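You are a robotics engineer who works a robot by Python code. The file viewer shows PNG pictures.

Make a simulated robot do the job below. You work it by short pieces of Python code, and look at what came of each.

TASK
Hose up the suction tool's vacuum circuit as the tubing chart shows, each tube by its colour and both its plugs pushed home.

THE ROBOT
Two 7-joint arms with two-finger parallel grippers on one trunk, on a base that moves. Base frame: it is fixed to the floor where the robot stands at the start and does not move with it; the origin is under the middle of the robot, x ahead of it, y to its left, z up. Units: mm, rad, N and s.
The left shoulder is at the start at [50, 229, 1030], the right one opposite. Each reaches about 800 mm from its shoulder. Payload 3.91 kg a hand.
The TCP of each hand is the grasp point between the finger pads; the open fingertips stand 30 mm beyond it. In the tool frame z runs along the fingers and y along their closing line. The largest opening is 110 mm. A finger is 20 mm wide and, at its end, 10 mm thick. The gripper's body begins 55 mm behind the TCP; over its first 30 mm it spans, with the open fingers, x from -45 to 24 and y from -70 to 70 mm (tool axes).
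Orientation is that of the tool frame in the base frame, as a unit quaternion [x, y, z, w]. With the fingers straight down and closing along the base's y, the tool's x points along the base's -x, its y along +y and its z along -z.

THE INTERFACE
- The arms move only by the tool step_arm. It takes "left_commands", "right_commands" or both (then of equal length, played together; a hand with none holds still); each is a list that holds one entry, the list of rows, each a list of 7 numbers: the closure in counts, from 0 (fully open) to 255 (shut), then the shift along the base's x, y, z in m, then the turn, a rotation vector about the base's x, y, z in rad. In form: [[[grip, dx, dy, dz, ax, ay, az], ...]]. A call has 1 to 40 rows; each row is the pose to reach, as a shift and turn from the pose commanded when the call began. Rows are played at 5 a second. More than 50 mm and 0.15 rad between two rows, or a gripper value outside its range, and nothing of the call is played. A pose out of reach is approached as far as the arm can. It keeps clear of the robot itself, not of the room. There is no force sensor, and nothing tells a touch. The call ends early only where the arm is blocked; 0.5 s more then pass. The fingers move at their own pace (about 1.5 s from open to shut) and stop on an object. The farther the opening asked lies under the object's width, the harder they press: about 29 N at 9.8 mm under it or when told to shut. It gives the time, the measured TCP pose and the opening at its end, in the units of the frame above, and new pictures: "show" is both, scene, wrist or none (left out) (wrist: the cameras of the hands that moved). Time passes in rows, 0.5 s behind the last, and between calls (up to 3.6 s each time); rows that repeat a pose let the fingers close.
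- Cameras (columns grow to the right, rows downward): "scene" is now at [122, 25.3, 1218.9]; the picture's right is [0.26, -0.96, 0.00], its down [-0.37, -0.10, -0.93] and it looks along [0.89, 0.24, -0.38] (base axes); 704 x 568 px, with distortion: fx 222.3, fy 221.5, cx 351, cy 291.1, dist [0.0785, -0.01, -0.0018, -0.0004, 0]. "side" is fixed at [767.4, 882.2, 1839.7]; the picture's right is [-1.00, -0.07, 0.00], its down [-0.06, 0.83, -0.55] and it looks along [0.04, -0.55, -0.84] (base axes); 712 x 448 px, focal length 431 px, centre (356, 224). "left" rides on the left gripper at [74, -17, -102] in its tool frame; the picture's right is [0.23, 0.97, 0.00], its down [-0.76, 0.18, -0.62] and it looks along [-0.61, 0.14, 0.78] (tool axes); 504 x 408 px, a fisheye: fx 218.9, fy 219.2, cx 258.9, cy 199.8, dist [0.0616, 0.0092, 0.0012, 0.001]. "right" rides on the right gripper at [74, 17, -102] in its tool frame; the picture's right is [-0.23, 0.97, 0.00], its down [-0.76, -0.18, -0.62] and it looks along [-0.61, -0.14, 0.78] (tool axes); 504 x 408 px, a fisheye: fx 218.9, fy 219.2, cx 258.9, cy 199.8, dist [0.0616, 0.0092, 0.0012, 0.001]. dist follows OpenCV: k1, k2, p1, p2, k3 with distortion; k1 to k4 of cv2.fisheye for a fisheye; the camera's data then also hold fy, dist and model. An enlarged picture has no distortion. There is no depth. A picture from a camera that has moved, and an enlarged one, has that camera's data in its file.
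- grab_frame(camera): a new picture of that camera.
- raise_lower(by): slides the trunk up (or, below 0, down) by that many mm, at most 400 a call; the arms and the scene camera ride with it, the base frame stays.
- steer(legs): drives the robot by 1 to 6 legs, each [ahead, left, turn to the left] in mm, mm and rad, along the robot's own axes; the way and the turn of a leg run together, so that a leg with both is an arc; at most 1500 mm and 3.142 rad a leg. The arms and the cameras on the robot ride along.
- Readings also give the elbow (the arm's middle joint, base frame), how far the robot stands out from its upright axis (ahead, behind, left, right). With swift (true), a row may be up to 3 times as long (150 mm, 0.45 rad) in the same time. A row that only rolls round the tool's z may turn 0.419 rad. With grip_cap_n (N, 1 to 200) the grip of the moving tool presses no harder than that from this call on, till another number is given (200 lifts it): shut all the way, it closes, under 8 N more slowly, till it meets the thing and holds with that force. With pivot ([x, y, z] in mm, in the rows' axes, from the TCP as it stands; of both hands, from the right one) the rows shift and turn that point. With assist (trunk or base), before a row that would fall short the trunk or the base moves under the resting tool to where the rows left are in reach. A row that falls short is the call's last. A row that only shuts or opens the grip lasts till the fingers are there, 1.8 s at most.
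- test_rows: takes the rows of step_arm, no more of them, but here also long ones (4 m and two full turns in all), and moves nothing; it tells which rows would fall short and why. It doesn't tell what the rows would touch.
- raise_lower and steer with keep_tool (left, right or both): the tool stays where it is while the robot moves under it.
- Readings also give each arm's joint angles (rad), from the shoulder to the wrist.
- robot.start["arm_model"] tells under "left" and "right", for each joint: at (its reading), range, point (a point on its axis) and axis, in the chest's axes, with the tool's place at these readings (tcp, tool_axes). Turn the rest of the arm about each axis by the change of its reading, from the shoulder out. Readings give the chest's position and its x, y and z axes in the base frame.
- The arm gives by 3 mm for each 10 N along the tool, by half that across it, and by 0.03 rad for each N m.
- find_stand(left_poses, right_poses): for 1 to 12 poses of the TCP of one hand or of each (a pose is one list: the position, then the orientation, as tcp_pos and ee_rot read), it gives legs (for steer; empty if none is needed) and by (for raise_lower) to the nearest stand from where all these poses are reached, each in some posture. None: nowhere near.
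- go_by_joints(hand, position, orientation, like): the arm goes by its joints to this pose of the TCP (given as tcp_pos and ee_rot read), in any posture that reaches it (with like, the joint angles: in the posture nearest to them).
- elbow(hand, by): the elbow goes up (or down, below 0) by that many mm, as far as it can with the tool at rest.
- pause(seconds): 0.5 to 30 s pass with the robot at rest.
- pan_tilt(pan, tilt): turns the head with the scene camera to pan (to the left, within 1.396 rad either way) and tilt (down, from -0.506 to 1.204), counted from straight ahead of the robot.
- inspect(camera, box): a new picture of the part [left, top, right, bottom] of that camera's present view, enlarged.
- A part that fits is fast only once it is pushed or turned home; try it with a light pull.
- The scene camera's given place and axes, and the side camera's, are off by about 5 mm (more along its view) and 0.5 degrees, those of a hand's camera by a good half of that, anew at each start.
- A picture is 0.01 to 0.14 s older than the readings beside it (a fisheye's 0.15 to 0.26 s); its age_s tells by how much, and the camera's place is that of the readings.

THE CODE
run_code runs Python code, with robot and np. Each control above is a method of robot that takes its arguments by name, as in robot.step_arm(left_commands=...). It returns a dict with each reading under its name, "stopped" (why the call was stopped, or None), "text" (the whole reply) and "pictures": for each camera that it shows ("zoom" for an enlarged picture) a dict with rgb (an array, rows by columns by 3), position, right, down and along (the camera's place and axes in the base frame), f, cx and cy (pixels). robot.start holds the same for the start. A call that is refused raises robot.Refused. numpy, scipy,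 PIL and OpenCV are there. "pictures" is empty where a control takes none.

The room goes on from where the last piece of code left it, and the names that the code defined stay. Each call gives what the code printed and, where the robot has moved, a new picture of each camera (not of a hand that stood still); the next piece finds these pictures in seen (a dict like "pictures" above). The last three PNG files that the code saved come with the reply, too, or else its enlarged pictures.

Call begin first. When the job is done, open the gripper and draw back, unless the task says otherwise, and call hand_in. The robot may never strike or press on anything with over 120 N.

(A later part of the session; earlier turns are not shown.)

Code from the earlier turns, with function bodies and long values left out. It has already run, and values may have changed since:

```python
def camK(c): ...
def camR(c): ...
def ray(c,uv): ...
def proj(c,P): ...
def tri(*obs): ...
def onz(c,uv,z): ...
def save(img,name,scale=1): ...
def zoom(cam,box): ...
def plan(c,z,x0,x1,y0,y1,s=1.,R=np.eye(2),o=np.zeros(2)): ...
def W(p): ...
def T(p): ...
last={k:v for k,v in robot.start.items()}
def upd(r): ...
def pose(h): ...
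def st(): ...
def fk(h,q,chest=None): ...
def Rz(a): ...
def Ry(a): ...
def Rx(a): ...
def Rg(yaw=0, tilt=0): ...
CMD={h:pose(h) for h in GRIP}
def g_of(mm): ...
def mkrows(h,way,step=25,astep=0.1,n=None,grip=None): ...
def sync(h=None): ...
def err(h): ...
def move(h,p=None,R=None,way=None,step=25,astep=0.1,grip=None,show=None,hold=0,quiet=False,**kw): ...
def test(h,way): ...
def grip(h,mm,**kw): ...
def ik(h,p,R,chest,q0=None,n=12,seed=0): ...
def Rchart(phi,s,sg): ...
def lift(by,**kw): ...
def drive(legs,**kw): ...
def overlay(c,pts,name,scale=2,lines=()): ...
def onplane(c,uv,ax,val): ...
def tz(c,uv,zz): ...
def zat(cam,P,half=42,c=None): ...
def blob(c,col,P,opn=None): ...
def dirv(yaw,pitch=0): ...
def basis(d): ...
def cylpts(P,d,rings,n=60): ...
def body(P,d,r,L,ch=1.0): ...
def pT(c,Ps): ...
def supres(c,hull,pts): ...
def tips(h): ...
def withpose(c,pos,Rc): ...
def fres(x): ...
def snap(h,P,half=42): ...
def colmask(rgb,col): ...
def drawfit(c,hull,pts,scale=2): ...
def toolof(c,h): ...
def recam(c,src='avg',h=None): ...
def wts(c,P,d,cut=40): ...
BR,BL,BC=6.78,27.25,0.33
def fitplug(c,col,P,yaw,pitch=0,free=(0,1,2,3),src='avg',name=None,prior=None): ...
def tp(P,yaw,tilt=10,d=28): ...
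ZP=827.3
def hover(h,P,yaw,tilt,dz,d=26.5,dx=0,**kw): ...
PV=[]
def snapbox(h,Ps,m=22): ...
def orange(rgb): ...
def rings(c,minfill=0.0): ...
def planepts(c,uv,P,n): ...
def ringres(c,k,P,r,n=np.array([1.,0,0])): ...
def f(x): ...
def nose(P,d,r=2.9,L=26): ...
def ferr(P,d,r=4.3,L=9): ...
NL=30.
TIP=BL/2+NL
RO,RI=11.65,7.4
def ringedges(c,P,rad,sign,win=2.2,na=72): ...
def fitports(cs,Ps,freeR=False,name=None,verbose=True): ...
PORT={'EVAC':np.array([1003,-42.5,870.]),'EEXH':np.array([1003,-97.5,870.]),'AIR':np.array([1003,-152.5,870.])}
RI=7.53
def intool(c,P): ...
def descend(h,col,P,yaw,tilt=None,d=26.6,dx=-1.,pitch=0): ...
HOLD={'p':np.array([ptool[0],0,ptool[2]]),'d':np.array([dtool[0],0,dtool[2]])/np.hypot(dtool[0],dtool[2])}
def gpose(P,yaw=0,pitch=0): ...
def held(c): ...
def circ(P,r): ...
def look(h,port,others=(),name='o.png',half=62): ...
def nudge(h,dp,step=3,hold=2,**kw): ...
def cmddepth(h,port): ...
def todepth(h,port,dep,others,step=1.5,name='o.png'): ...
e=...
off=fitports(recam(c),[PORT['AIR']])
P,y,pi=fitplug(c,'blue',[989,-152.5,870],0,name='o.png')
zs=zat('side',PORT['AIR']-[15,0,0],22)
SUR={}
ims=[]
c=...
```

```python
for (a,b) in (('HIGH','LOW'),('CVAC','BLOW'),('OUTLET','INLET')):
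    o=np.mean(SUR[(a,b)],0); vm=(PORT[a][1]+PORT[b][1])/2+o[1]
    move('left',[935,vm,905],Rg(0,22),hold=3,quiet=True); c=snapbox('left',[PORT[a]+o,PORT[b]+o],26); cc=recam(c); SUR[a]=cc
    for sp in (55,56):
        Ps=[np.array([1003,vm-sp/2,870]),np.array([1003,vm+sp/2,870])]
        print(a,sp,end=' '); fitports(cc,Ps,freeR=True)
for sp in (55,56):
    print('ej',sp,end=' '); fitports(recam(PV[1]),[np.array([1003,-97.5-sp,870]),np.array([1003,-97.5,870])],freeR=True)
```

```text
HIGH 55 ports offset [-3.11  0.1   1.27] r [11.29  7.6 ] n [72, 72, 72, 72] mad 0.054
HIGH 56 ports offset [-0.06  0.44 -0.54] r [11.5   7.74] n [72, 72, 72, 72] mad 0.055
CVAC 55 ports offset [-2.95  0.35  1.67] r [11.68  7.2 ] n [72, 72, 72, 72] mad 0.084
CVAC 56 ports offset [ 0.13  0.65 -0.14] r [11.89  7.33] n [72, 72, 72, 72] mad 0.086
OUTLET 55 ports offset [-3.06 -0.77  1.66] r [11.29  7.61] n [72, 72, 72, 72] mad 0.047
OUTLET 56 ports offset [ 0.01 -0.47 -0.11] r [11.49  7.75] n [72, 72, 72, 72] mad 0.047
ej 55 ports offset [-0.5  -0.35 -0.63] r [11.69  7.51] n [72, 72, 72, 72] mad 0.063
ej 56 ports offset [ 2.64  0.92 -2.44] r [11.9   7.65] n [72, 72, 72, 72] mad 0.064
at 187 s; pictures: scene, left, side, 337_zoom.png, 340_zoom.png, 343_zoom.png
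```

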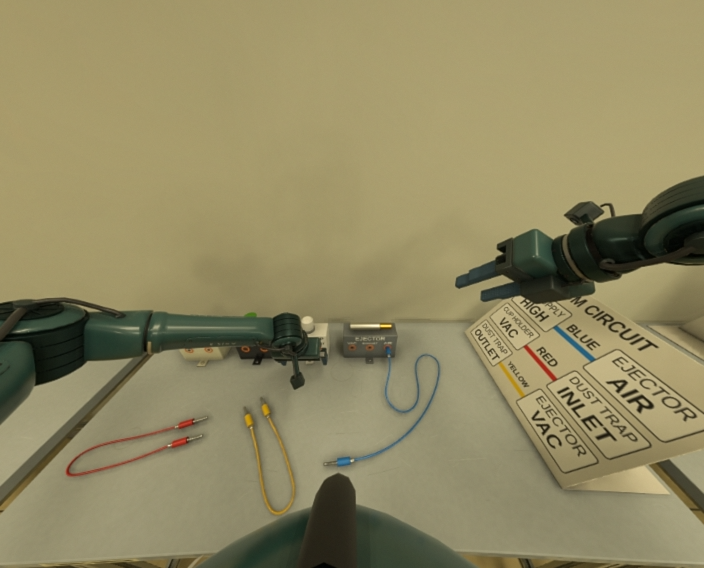

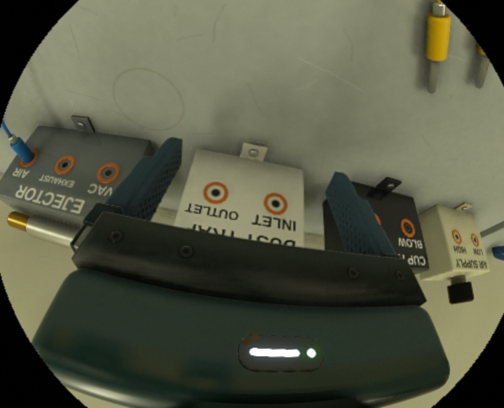

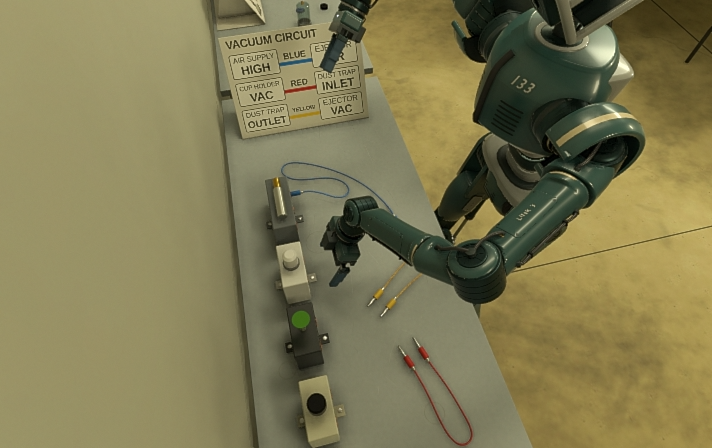

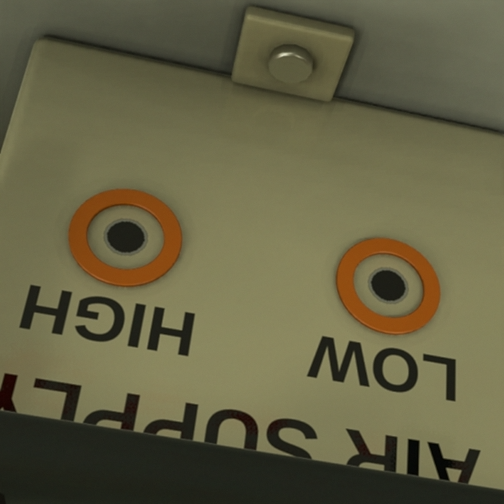

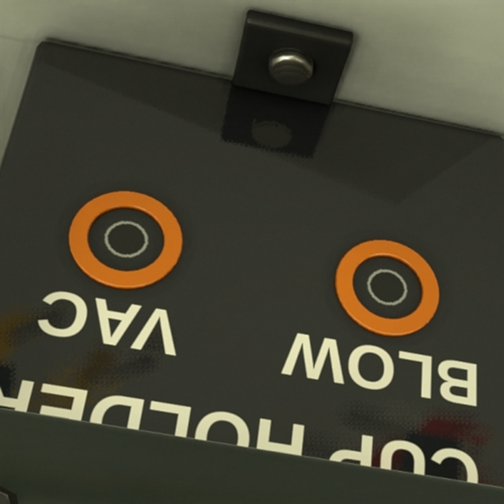

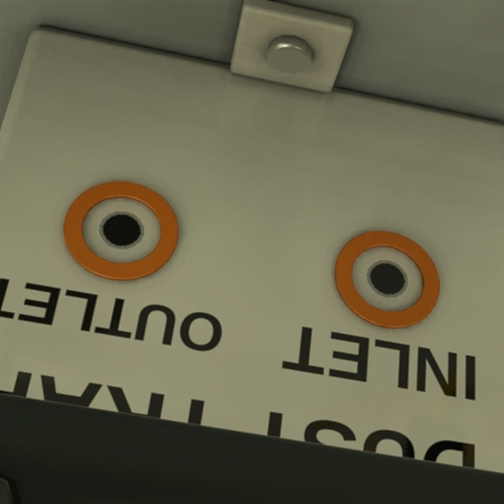

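```python
for (a,b),vm in ((('OUTLET','INLET'),92.3),(('CVAC','BLOW'),257.6),(('HIGH','LOW'),422.0)):
    PORT[a]=np.array([1003,vm-28,870.]); PORT[b]=np.array([1003,vm+28,870.])
def setrad(port):
    global RO,RI
    RO,RI={'CVAC':(11.89,7.33),'BLOW':(11.89,7.33),'AIR':(11.67,7.53),'EVAC':(11.67,7.53)}.get(port,(11.5,7.74))
def locate(c,tail,tip):
    a=tz(c,tail,ZP); b=tz(c,tip,ZP); d=(b-a)/np.linalg.norm(b-a)
    return (a+b)/2-d*(TIP-(BL/2+8))/2, np.degrees(np.arctan2(d[1],d[0]))
PB,yB=locate(seen['scene'],(355,460),(324,464)); print(PB,yB)
way=[([850,50,950],Rg(40,18)),tp(PB+[0,0,60],yB,18)]
print(test('left',way+[tp(PB,yB,18)]))
move('left',way=way,grip=g_of(30))
hover('left',PB,yB,18,28,step=15)
c=snap('left',PB,52); PB,yB,_=fitplug(c,'blue',PB,yB)
```

```text
[733.653 -23.895 827.3  ] 95.75324295805231
every row is in reach
left at [733.9 -33.4 914.7] err [-0.6 -0.9  0.8] [0.005 0.    0.001] gap 30.1 q [ 1.24  0.1  -1.73  1.73 -1.86  1.75  0.21]
left at [735.3 -33.3 880.9] err [ 0.8 -1.3  0.4] [ 0.005  0.001 -0.001] gap 30.1 q [ 1.2   0.09 -1.78  1.67 -1.92  1.69  0.18]
blue P [729.9 -24.2 826.7] yaw/pitch [96.7  0. ] res 0.083 in tool [ 7.2  4.  55.3]
at 192 s; pictures: scene, left, side, 349_zoom.png
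```

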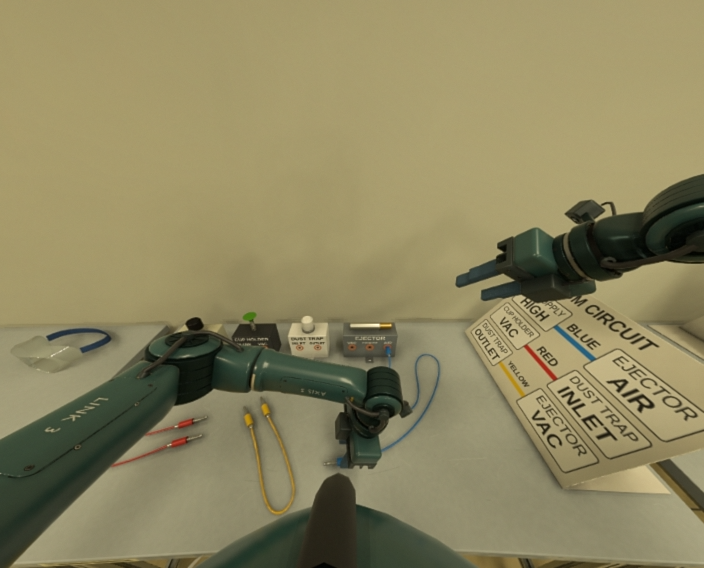

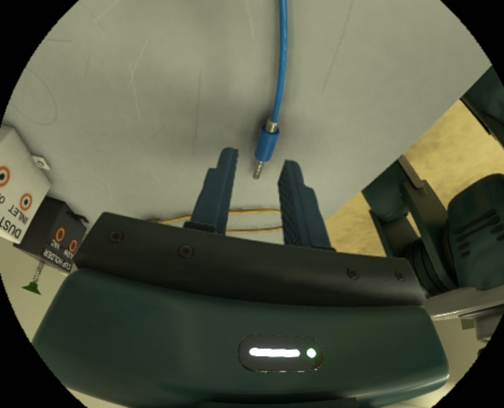

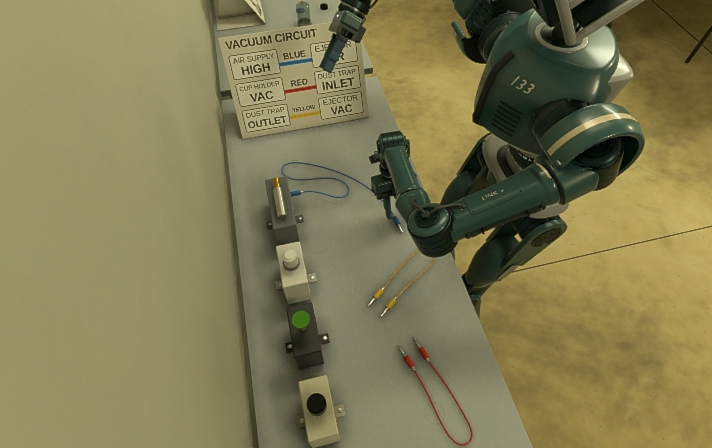

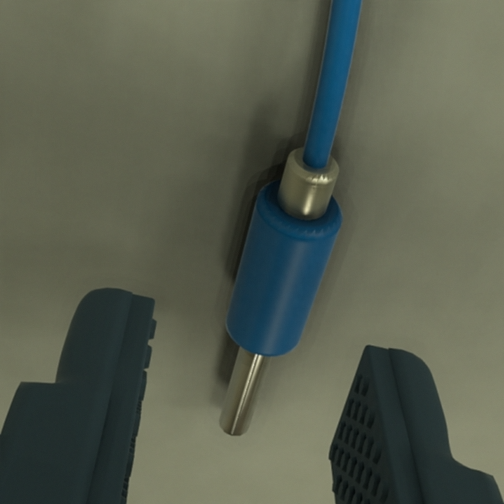

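```python
def pick(h,col,P,yaw,tilt=None):
    global HOLD
    P,yaw,pt,dt,c0=descend(h,col,P,yaw,tilt)
    move(h,grip=g_of(17),hold=1,quiet=True); move(h,grip=255,hold=2)
    HOLD={'p':np.array([pt[0],-0.25,pt[2]]),'d':np.array([dt[0],0,dt[2]])/np.hypot(dt[0],dt[2])}
    print(HOLD); return P,yaw
def showheld(h,name='o.png'):
    p,R=CMD[h]; c=snap(h,p+R@(HOLD['p']+8*HOLD['d']),45); P,d=held(c)
    save(drawfit(recam(c),None,[body(P,d,BR,BL,BC),nose(P,d,2.9,NL),ferr(P,d,4,8)]),name); return c
PB,yB=pick('left','blue',PB,yB)
way=[gpose(PB+[0,0,25],yB),gpose([715,60,900],90),gpose([730,200,950],80),gpose([760,330,990],65)]
print(test('left',way)); move('left',way=way,step=20)
c=showheld('left')
```

```text
blue P [729.7 -23.9 827.7] yaw/pitch [96.6  0. ] res 0.125 in tool [-0.   1.2 35.4]
blue P [730.  -24.6 827. ] yaw/pitch [96.5  0. ] res 0.129 in tool [-1.  -0.2 27.3]
blue P [729.9 -24.7 826.6] yaw/pitch [96.6  0. ] res 0.112 in tool [-0.7  0.1 27.8]
blue P [729.3 -24.4 827.2] yaw/pitch [96.6  0. ] res 0.139 in tool [ 0.   0.3 26.6]
left at [730.2 -33.4 852.4] err [ 0.6 -2.   1.5] [0.003 0.001 0.002] gap 12.5 q [ 1.15  0.09 -1.82  1.62 -1.96  1.64  0.18]
{'p': array([ 0.026, -0.25 , 26.593]), 'd': array([-0.95 ,  0.   ,  0.313])}
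every row is in reach
left at [ 755.4  323.6 1014.6] err [-0.9  1.1 -0.7] [0.001 0.002 0.002] gap 12.5 q [ 1.57  1.39 -1.76  2.3  -1.98  1.58 -1.07]
at 203 s; pictures: scene, left, side, o.png
```

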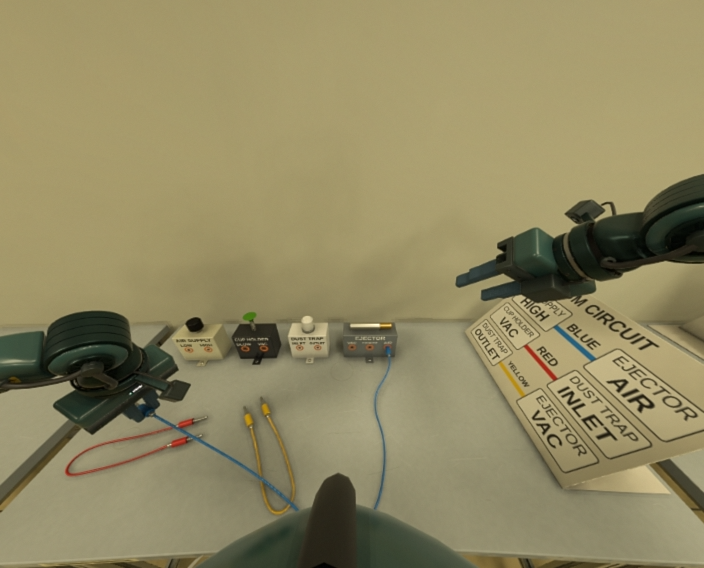

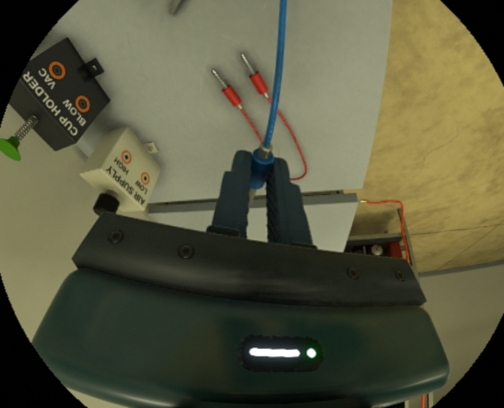

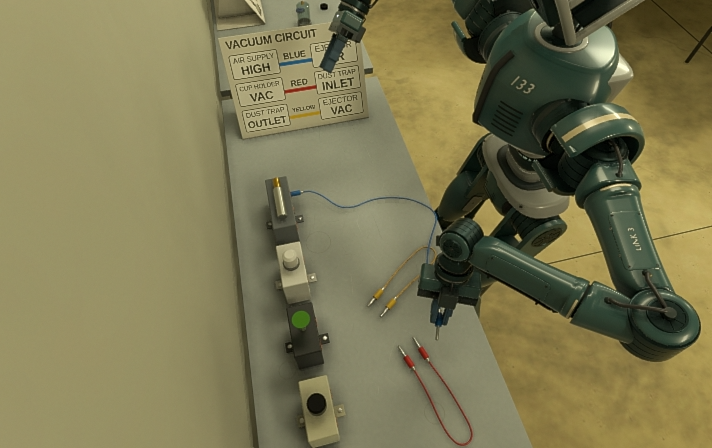

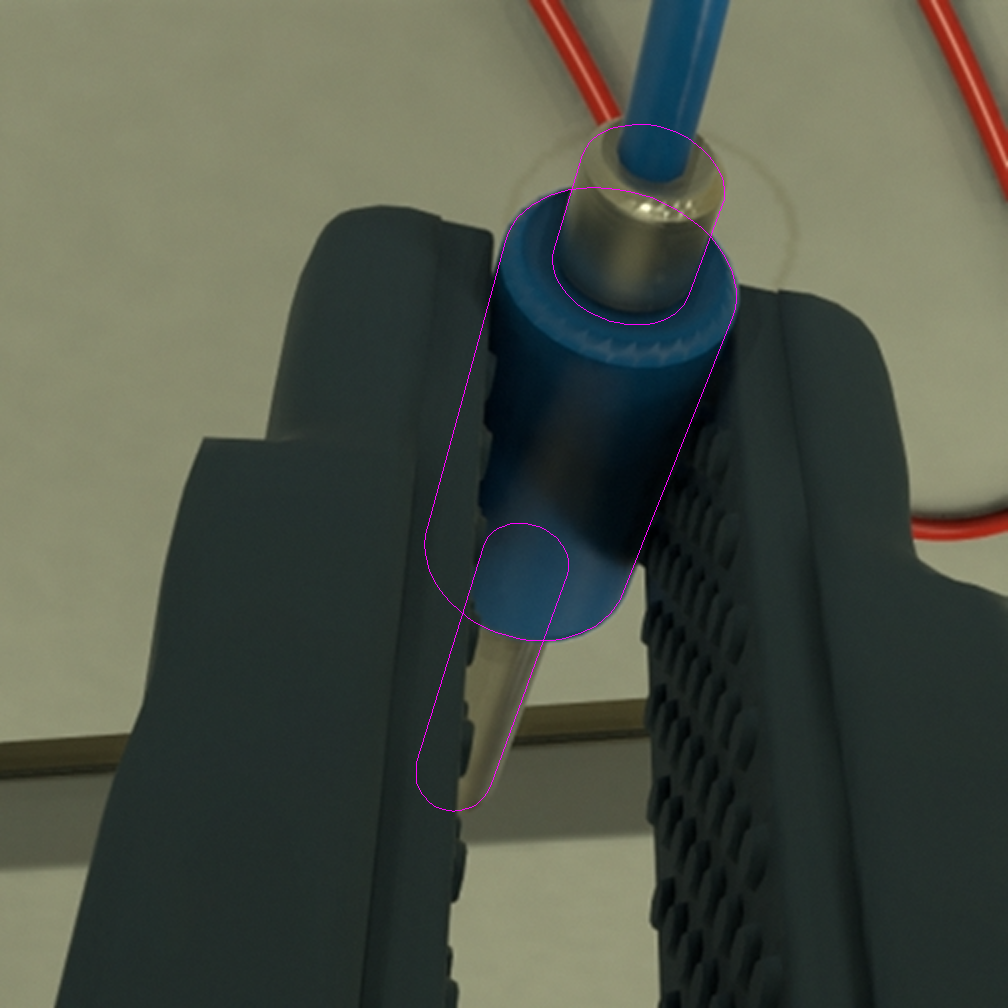

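```python
move('left',way=[gpose([850,350,1000],65),gpose([900,340,1000],65)],step=20)
drive([[0,220,0]]); st()
```

```text
left at [ 896.1  333.8 1024.5] err [-0.1  1.2 -0.8] [0.001 0.004 0.002] gap 12.5 q [ 1.59  1.06 -1.73  1.74 -1.89  1.51 -1.29]
left [ 897.8  553.5 1022.9] z [ 0.132  0.281 -0.951] y [-0.904  0.427  0.   ] gap 12.5 q [ 1.59  1.06 -1.73  1.74 -1.89  1.51 -1.29] elb [ 633.  674. 1248.]
right [ 848.4  -47.6 1200.6] z [ 0.57   0.414 -0.71 ] y [ 0.007 -0.866 -0.5  ] gap 49.7 q [ 2.04  1.35 -1.75  2.22 -1.54  0.97  1.09] elb [ 536. -344. 1284.]
chest [ 409.9  184.9 1247.9] hd 0.3074 out [540.0, 295.0, 555.0, 590.0] t 207.9
at 208 s; pictures: scene, right, left, side
```

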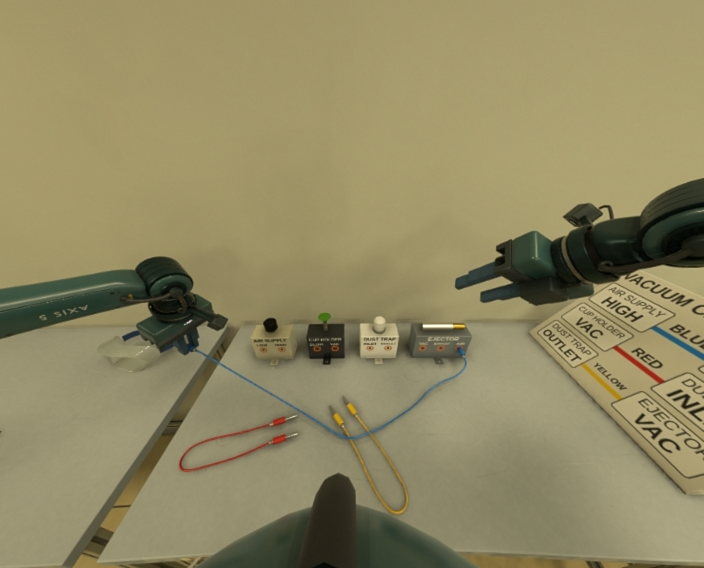

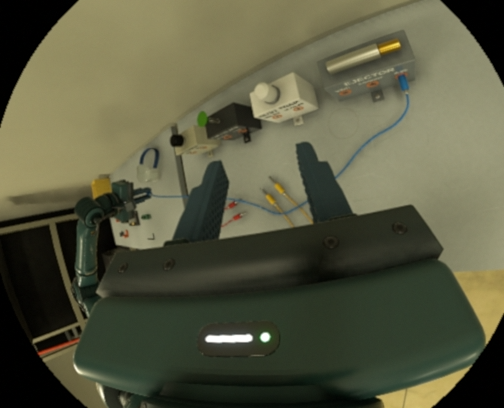

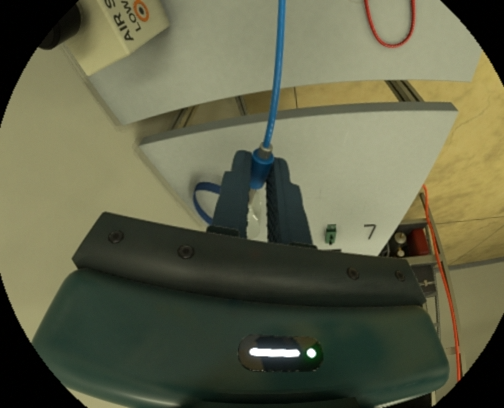

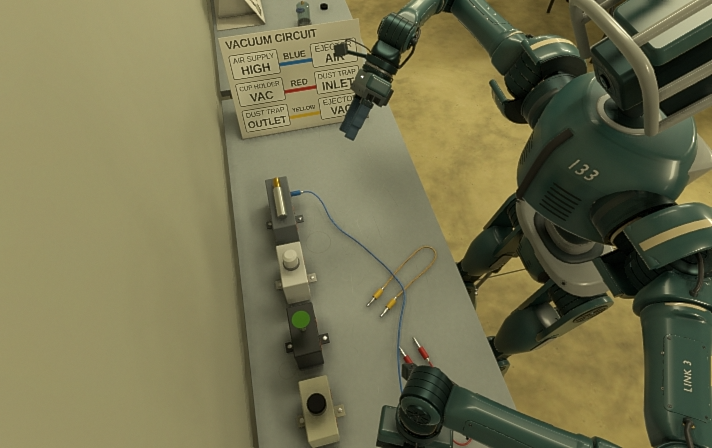

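```python
way=[gpose([920,580,1060],68),gpose([945,615,1080],70)]
print(test('left',way)); move('left',way=way,step=8,hold=3)
```

```text
every row is in reach
left at [ 941.6  606.2 1106.7] err [-0.3 -1.1  1.4] [ 0.002 -0.004  0.002] gap 12.5 q [ 1.71  1.01 -1.65  1.46 -1.82  1.64 -1.48]
at 212 s; pictures: scene, left, side
```

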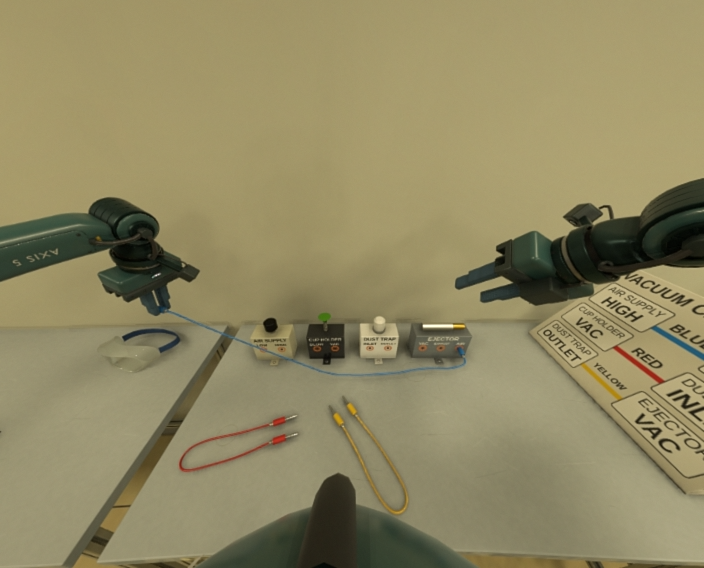

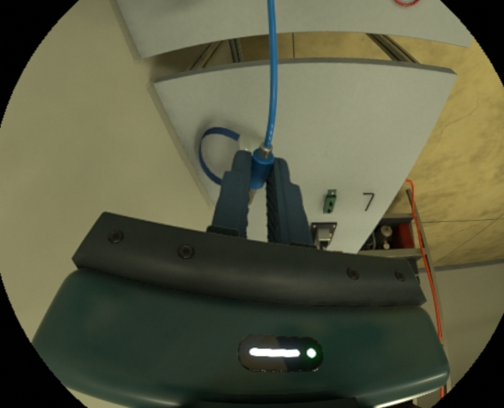

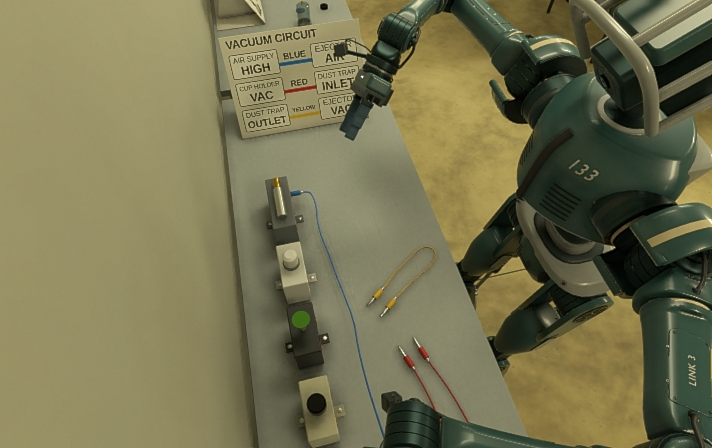

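```python
way=[gpose([950,620,960],70),gpose([945,625,880],70)]
print(test('left',way)); move('left',way=way,step=15,hold=1)
save(robot.grab_frame(camera='scene')['pictures']['scene']['rgb'],'a.png')
way=[gpose([870,600,880],50),gpose([830,520,880],20),gpose([840,440,878],0),gpose([880,400,875],0),gpose(PORT['HIGH']-[TIP+25,0,0],0)]
print(test('left',way)); move('left',way=way,step=15,hold=2)
```

```text
every row is in reach
left at [941.9 613.9 904.3] err [-0.  -3.4 -1. ] [ 0.002 -0.004  0.002] gap 12.5 q [ 1.35  0.93 -1.77  1.3  -1.95  1.21 -1.39]
every row is in reach
left at [926.7 392.  895.7] err [ 0.6 -2.3  0.4] [ 0.004 -0.004  0.004] gap 12.6 q [ 1.36  0.75 -1.84  1.66 -2.08  1.02 -2.02]
at 221 s; pictures: scene, left, side, a.png
```

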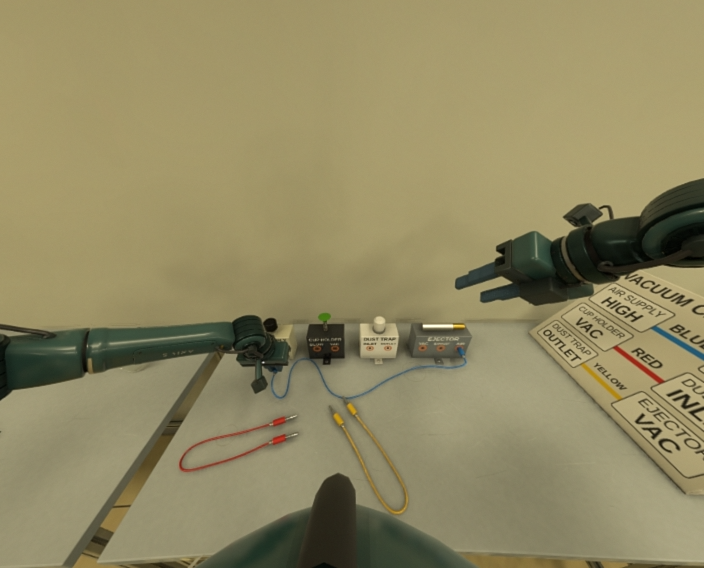

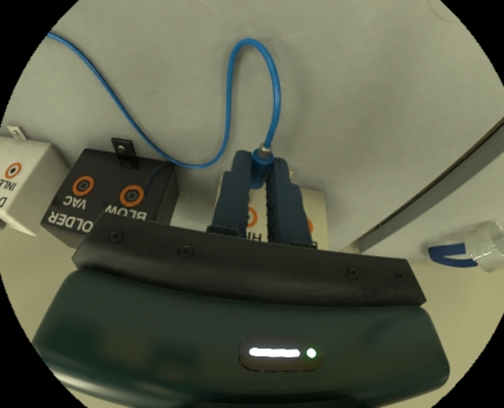

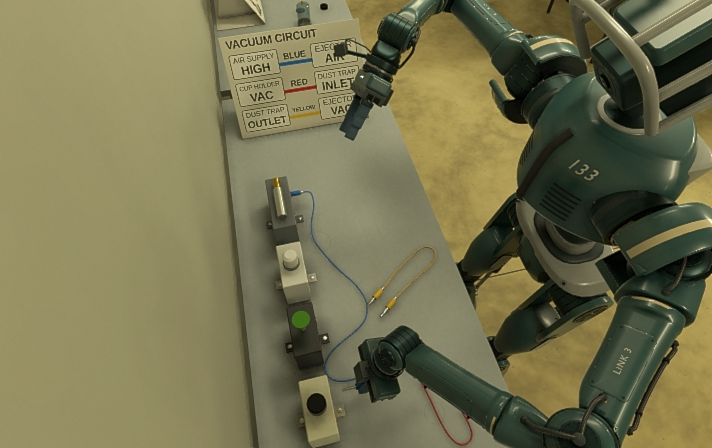

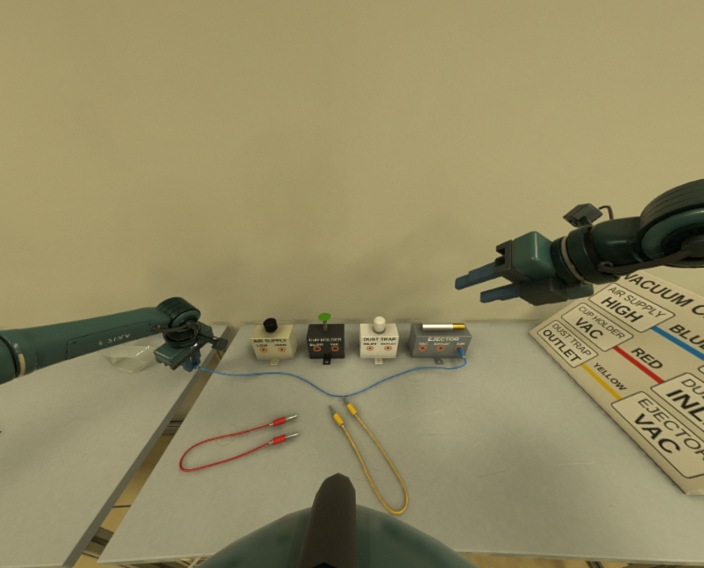

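```python
FY=0.; BIAS=np.array([0,0.1,-0.7])
def align(h,port,others,gap=3.,n=5):
    setrad(port)
    e,c=look(h,port,others)
    if e[0]>12:
        nudge(h,e-BIAS-[8,0,0],quiet=True); e,c=look(h,port,others)
    for i in range(n):
        d=e-BIAS-[gap,0,0]
        if np.hypot(d[1],d[2])<0.45 and abs(d[0])<1.5: break
        assert np.linalg.norm(d)<12
        nudge(h,d*[1,.7,.7],quiet=True); e,c=look(h,port,others)
    zs=zat('side',PORT[port]-[15,0,0],22); save(zs['rgb'],'s.png'); return e
e=align('left','HIGH',['LOW'])
```

```text
ports offset [-0.2   0.25 -0.27] r [11.5   7.74] n [31, 26, 19, 19] mad 0.042
port - tip [23.94  2.28 -0.85] plug dir yaw/pitch [0.08 0.13]
ports offset [ 0.02  0.18 -1.59] r [11.5   7.74] n [27, 24, 37, 37, 37, 37] mad 0.06
port - tip [ 7.65  0.31 -1.57] plug dir yaw/pitch [0.14 0.03]
ports offset [-1.16  0.52 -0.08] r [11.5   7.74] n [29, 26, 27, 45, 42, 45] mad 0.085
port - tip [ 2.79  0.57 -0.66] plug dir yaw/pitch [0.12 0.14]
ports offset [-0.23  0.21 -0.29] r [11.5   7.74] n [26, 20, 31, 41, 40, 41] mad 0.075
port - tip [ 2.97 -0.72 -1.46] plug dir yaw/pitch [0.24 0.08]
ports offset [-0.23  0.16 -1.32] r [11.5   7.74] n [29, 24, 33, 44, 42, 45] mad 0.083
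port - tip [ 3.09  0.38 -0.73] plug dir yaw/pitch [0.14 0.08]
at 225 s; pictures: scene, left, side, o.png, s.png
```

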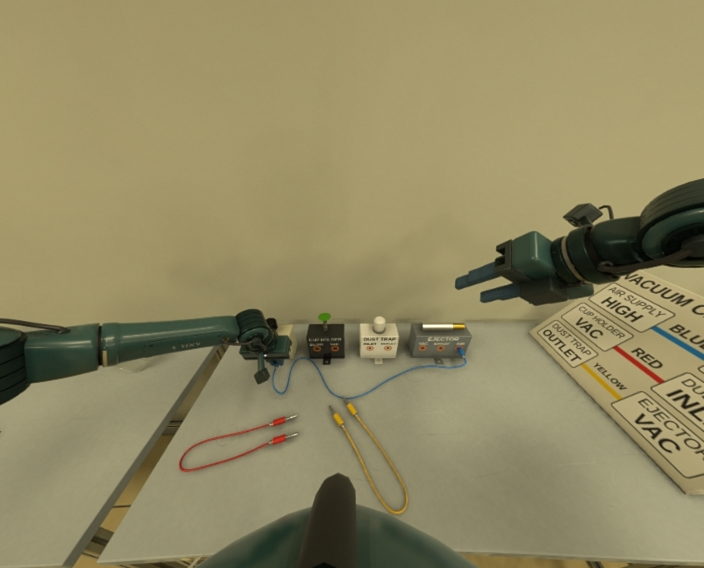

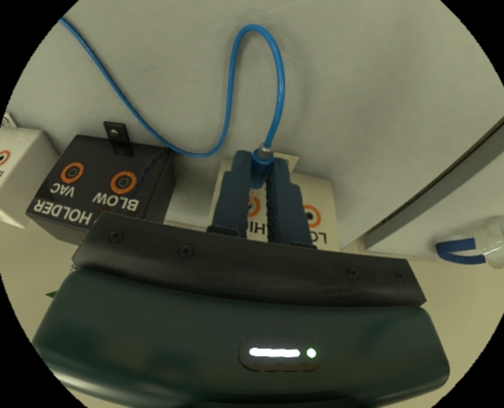

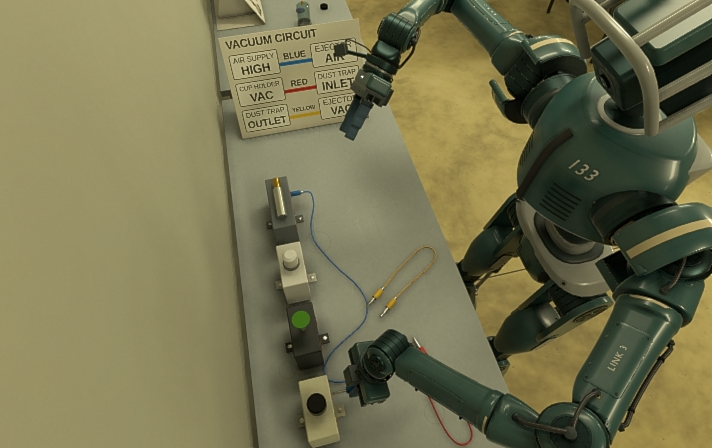

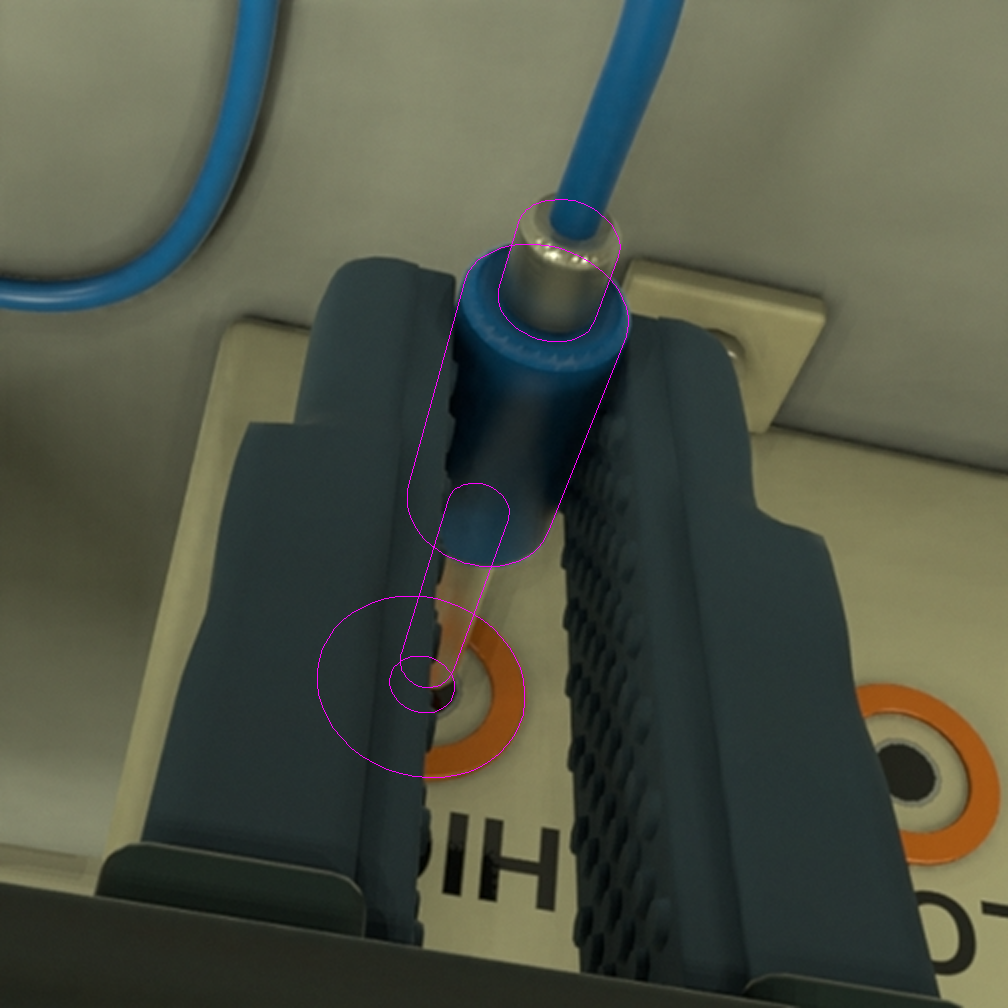

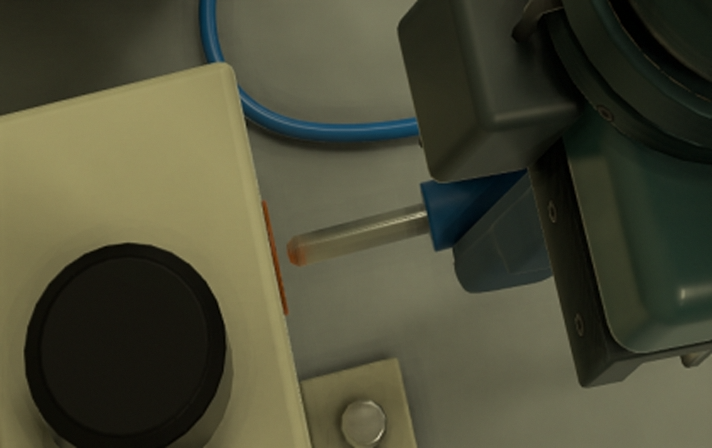

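```python
def push(h,port,others):
    for dep in (3,9,16):
        e=todepth(h,port,dep,others)
        if dep+e[0]>2.8: print('early resistance'); return False
    for dep in (22,26,29.5,33,35.5):
        e=todepth(h,port,dep,others)
        if dep+e[0]>7: print('high resistance'); break
    zs=zat('side',PORT[port]-[15,0,0],22); save(zs['rgb'],'s.png'); return -e[0]
print(push('left','HIGH',['LOW']))
```

```text
ports offset [ 0.16  0.63 -0.04] r [11.5   7.74] n [28, 25, 23, 34, 47, 55] mad 0.064
port - tip [-2.92 -0.03  0.02] plug dir yaw/pitch [-0.06  0.23]
   commanded depth 3.0 seen 2.9
ports offset [-0.61  0.19 -0.02] r [11.5   7.74] n [28, 28, 28, 45, 56, 72] mad 0.06
port - tip [-10.05   0.1   -0.22] plug dir yaw/pitch [0.02 0.01]
   commanded depth 9.0 seen 10.1
ports offset [0.13 0.73 0.09] r [11.5   7.74] n [19, 27, 39, 39, 72, 72] mad 0.074
port - tip [-15.22   0.19  -0.57] plug dir yaw/pitch [ 0.07 -0.14]
   commanded depth 16.0 seen 15.2
ports offset [-0.99  0.4  -0.5 ] r [11.5   7.74] n [15, 24, 33, 33, 72, 72] mad 0.089
port - tip [-19.71   0.14  -0.3 ] plug dir yaw/pitch [ 0.01 -0.52]
   commanded depth 22.0 seen 19.7
ports offset [-0.19  0.63 -0.6 ] r [11.5   7.74] n [13, 26, 27, 21, 72, 72] mad 0.092
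port - tip [-23.86  -0.04  -0.11] plug dir yaw/pitch [ 0.16 -0.25]
   commanded depth 26.0 seen 23.9
ports offset [-0.65 -0.25 -1.19] r [11.5   7.74] n [12, 14, 25, 17, 72, 72] mad 0.083
port - tip [-27.44   0.03  -0.13] plug dir yaw/pitch [-0.09 -0.41]
   commanded depth 29.5 seen 27.4
ports offset [ 0.11 -0.23  0.91] r [11.5   7.74] n [13, 10, 23, 9, 72, 72] mad 0.078
port - tip [-30.05  -0.09  -0.04] plug dir yaw/pitch [-0.   -0.46]
   commanded depth 33.0 seen 30.1
ports offset [ 0.09 -0.54  0.14] r [11.5   7.74] n [13, 8, 21, 5, 72, 72] mad 0.077
port - tip [-30.04   0.13  -0.33] plug dir yaw/pitch [ 0.08 -0.59]
   commanded depth 35.5 seen 30.0
30.043724506774765
at 235 s; pictures: scene, left, side, o.png, s.png
```

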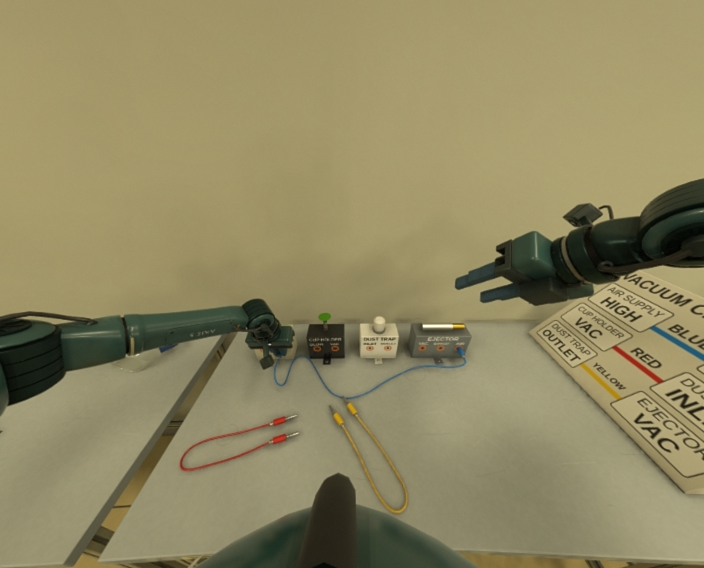

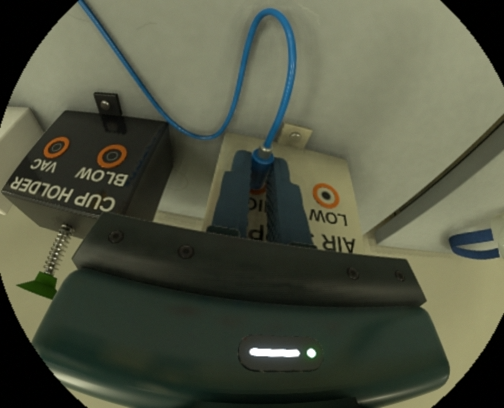

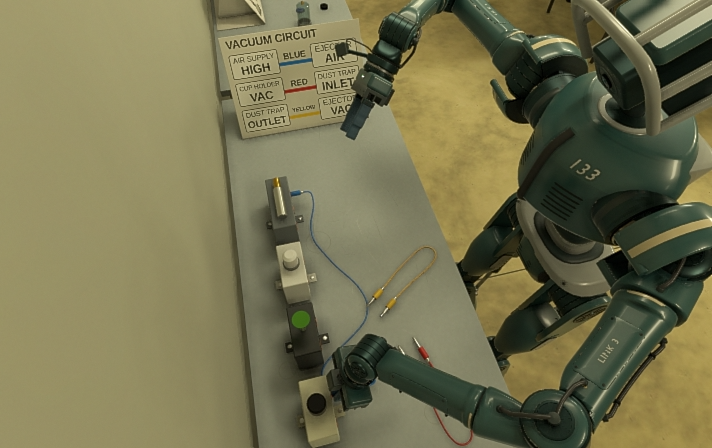

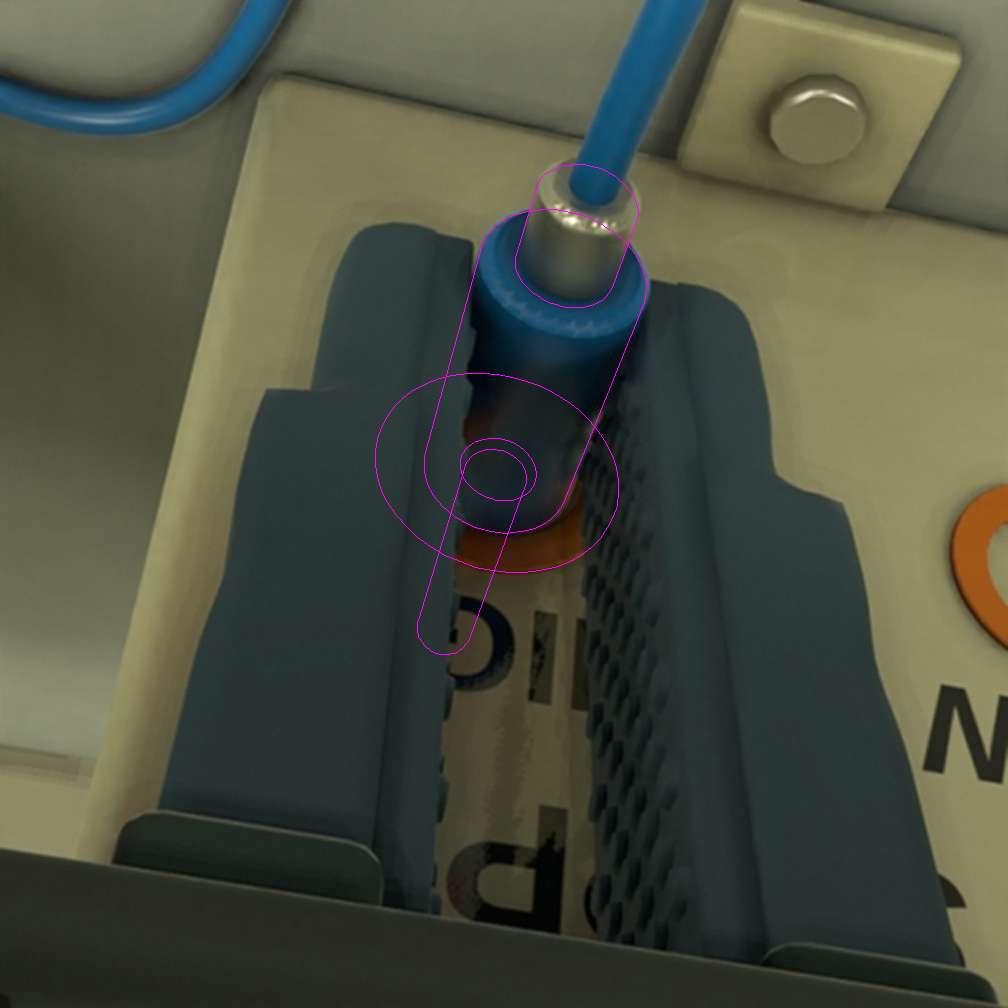

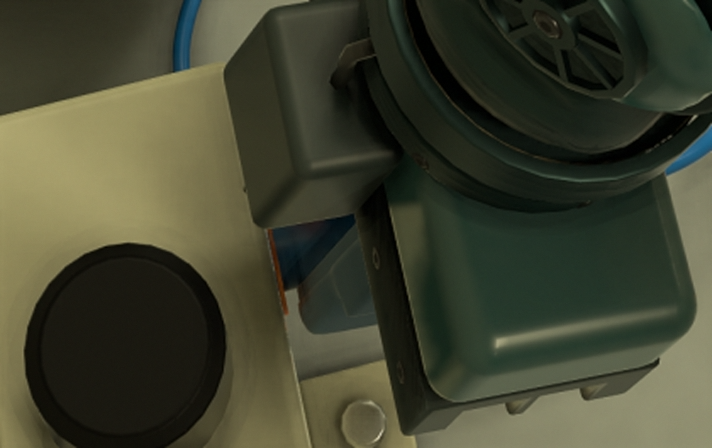

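```python
def finish(h,port,others):
    for dep in (30.5,27.8,33.5,30.3): e=todepth(h,port,dep,others)
    grip(h,16,quiet=True); grip(h,30,quiet=True)
    move(h,way=[(CMD[h][0]+[-6,0,15],None),(CMD[h][0]+[-30,0,55],None)],step=8,hold=1)
    c=snap(h,PORT[port]-[14,0,0],45); save(c['rgb'],'o.png',1.4)
    move(h,CMD[h][0]+[-70,0,20],step=20,quiet=True)
    zs=zat('side',PORT[port]-[15,0,0],22); save(zs['rgb'],'s.png')
finish('left','HIGH',['LOW'])
```

```text
ports offset [-0.07 -0.38  0.4 ] r [11.5   7.74] n [14, 6, 24, 15, 72, 72] mad 0.086
port - tip [-30.43  -0.1   -0.1 ] plug dir yaw/pitch [ 0.09 -0.21]
   commanded depth 30.5 seen 30.4
ports offset [-0.69 -0.49  0.18] r [11.5   7.74] n [13, 8, 27, 19, 72, 72] mad 0.113
port - tip [-30.57  -0.09  -0.04] plug dir yaw/pitch [-0.04 -0.08]
   commanded depth 27.8 seen 30.6
ports offset [ 0.04 -0.22 -0.38] r [11.5   7.74] n [14, 10, 21, 5, 72, 72] mad 0.078
port - tip [-30.3   -0.01  -0.03] plug dir yaw/pitch [ 0.09 -0.35]
   commanded depth 33.5 seen 30.3
ports offset [-0.24  0.21 -0.26] r [11.5   7.74] n [13, 7, 21, 7, 72, 72] mad 0.073
port - tip [-30.43  -0.1   -0.07] plug dir yaw/pitch [ 0.23 -0.16]
   commanded depth 30.3 seen 30.4
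left at [950.1 394.8 949.4] err [-1.3 -1.5  0.4] [0.003 0.    0.002] gap 29.3 q [ 1.46  0.75 -1.8   1.63 -1.96  1.09 -2.12]
at 245 s; pictures: scene, left, side, o.png, s.png
```

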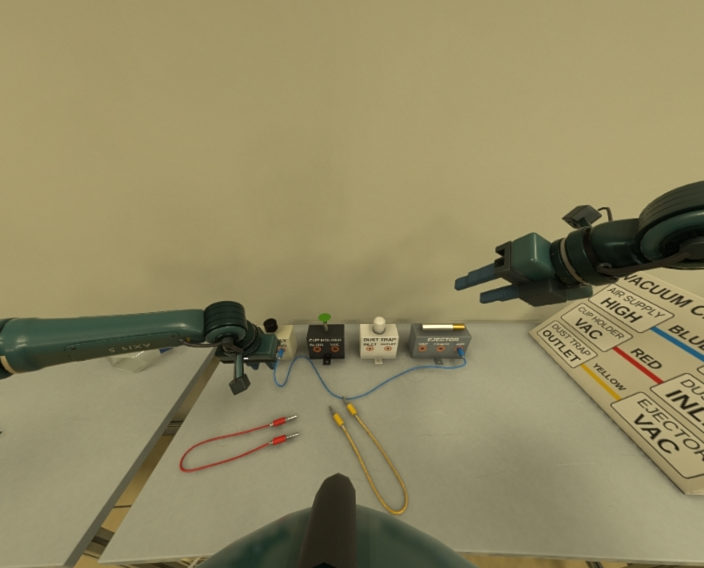

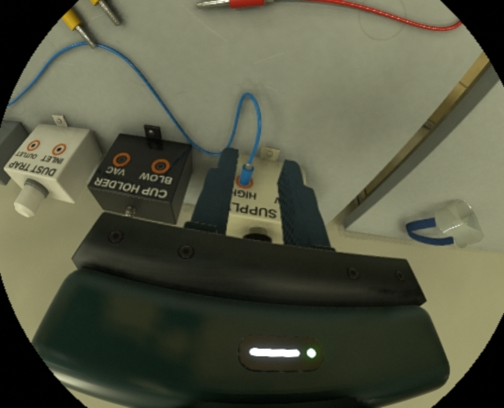

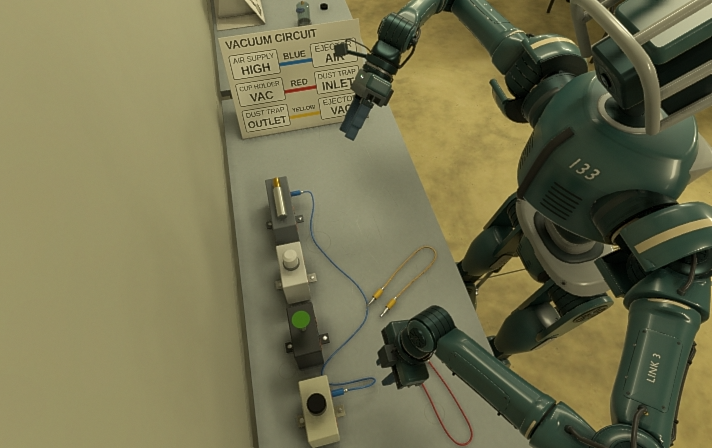

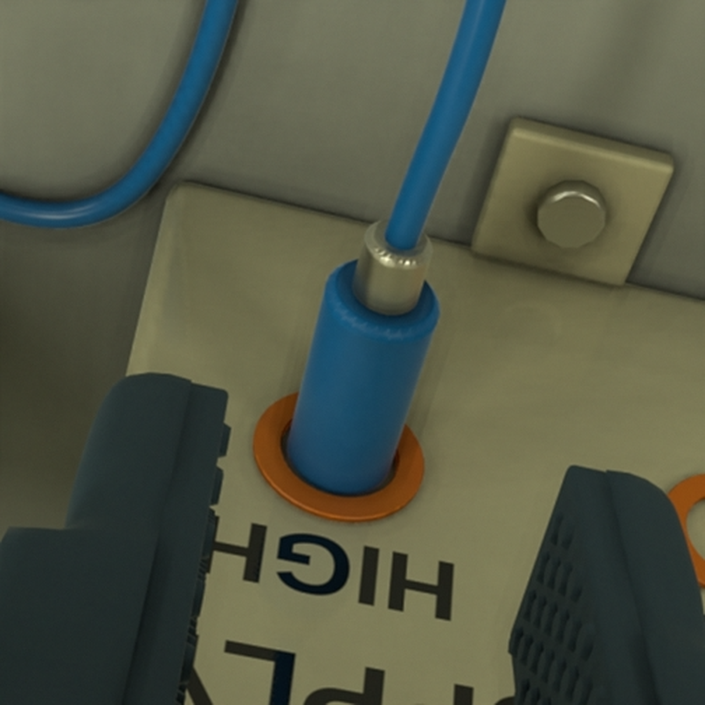

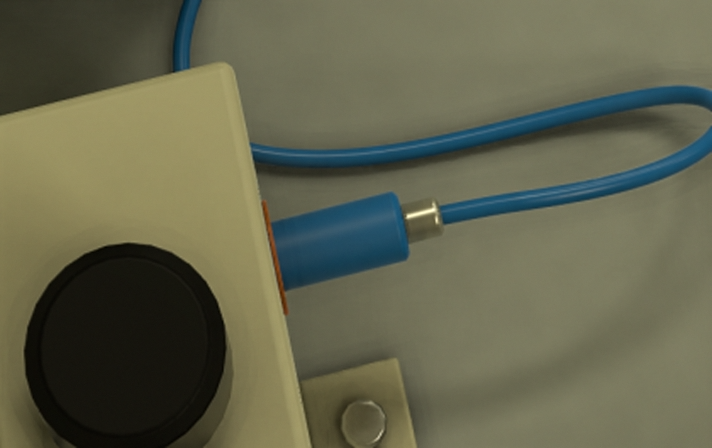

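```python
R1,y1=locate(seen['scene'],(270,425),(299,416)); R2,y2=locate(seen['scene'],(269,443),(299,434)); print(R1,y1,R2,y2)
for ch in ([410,185,1245],[410,300,1245],[380,300,1200]):
    for nm,(p,R) in [('R1',tp(R1,y1,21)),('R2',tp(R2,y2,18)),('CVAC',tp([989,230,870],0,21)),('INLET',tp([989,120,870],0,18))]:
        o=ik('left',p,R,np.array(ch),last['left_joint angles'],n=1); print(ch,nm,o[:1])
print(test('left',[tp(R1+[0,0,90],-40,20),tp(R1+[0,0,40],y1,21),tp(R1,y1,21)]))
```

```text
[817.328 358.912 827.3  ] -73.78268628526958 [778.221 349.956 827.3  ] -75.63340614873049
[410, 185, 1245] R1 []
[410, 185, 1245] R2 []
[410, 185, 1245] CVAC [(0.64, array([ 1.35,  0.24, -1.8 ,  1.26, -2.06,  1.09, -1.93]), array([ 757.,  469., 1173.]))]
[410, 185, 1245] INLET [(0.27, array([ 1.3 , -0.13, -1.74,  0.85, -1.98,  1.14, -2.02]), array([ 753.,  355., 1161.]))]
[410, 300, 1245] R1 [(0.01, array([ 1.45,  0.54, -2.15,  1.81, -1.92,  0.62, -3.  ]), array([ 732.,  673., 1202.]))]
[410, 300, 1245] R2 [(0.14, array([ 1.44,  0.51, -2.15,  1.91, -2.04,  0.72, -2.86]), array([ 735.,  666., 1198.]))]
[410, 300, 1245] CVAC [(0.28, array([ 1.3 , -0.13, -1.76,  0.89, -2.04,  1.12, -1.95]), array([ 753.,  471., 1161.]))]
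[410, 300, 1245] INLET []
[380, 300, 1200] R1 []
[380, 300, 1200] R2 [(0.01, array([ 1.56,  0.52, -2.12,  1.9 , -1.83,  0.74, -2.99]), array([ 707.,  669., 1187.]))]
[380, 300, 1200] CVAC [(0.23, array([ 1.38, -0.17, -1.72,  0.77, -1.94,  1.15, -2.08]), array([ 726.,  458., 1140.]))]
[380, 300, 1200] INLET []
left hand would fall short: row 10, 11 (row 10: joint 3, 7 at its end (1 is at the shoulder); short by 11.0 mm and 0.14 rad; another posture of the arm reaches the last pose; with assist the robot looks for a place from which the rows are in reach)
at 245 s; pictures: scene, side
```

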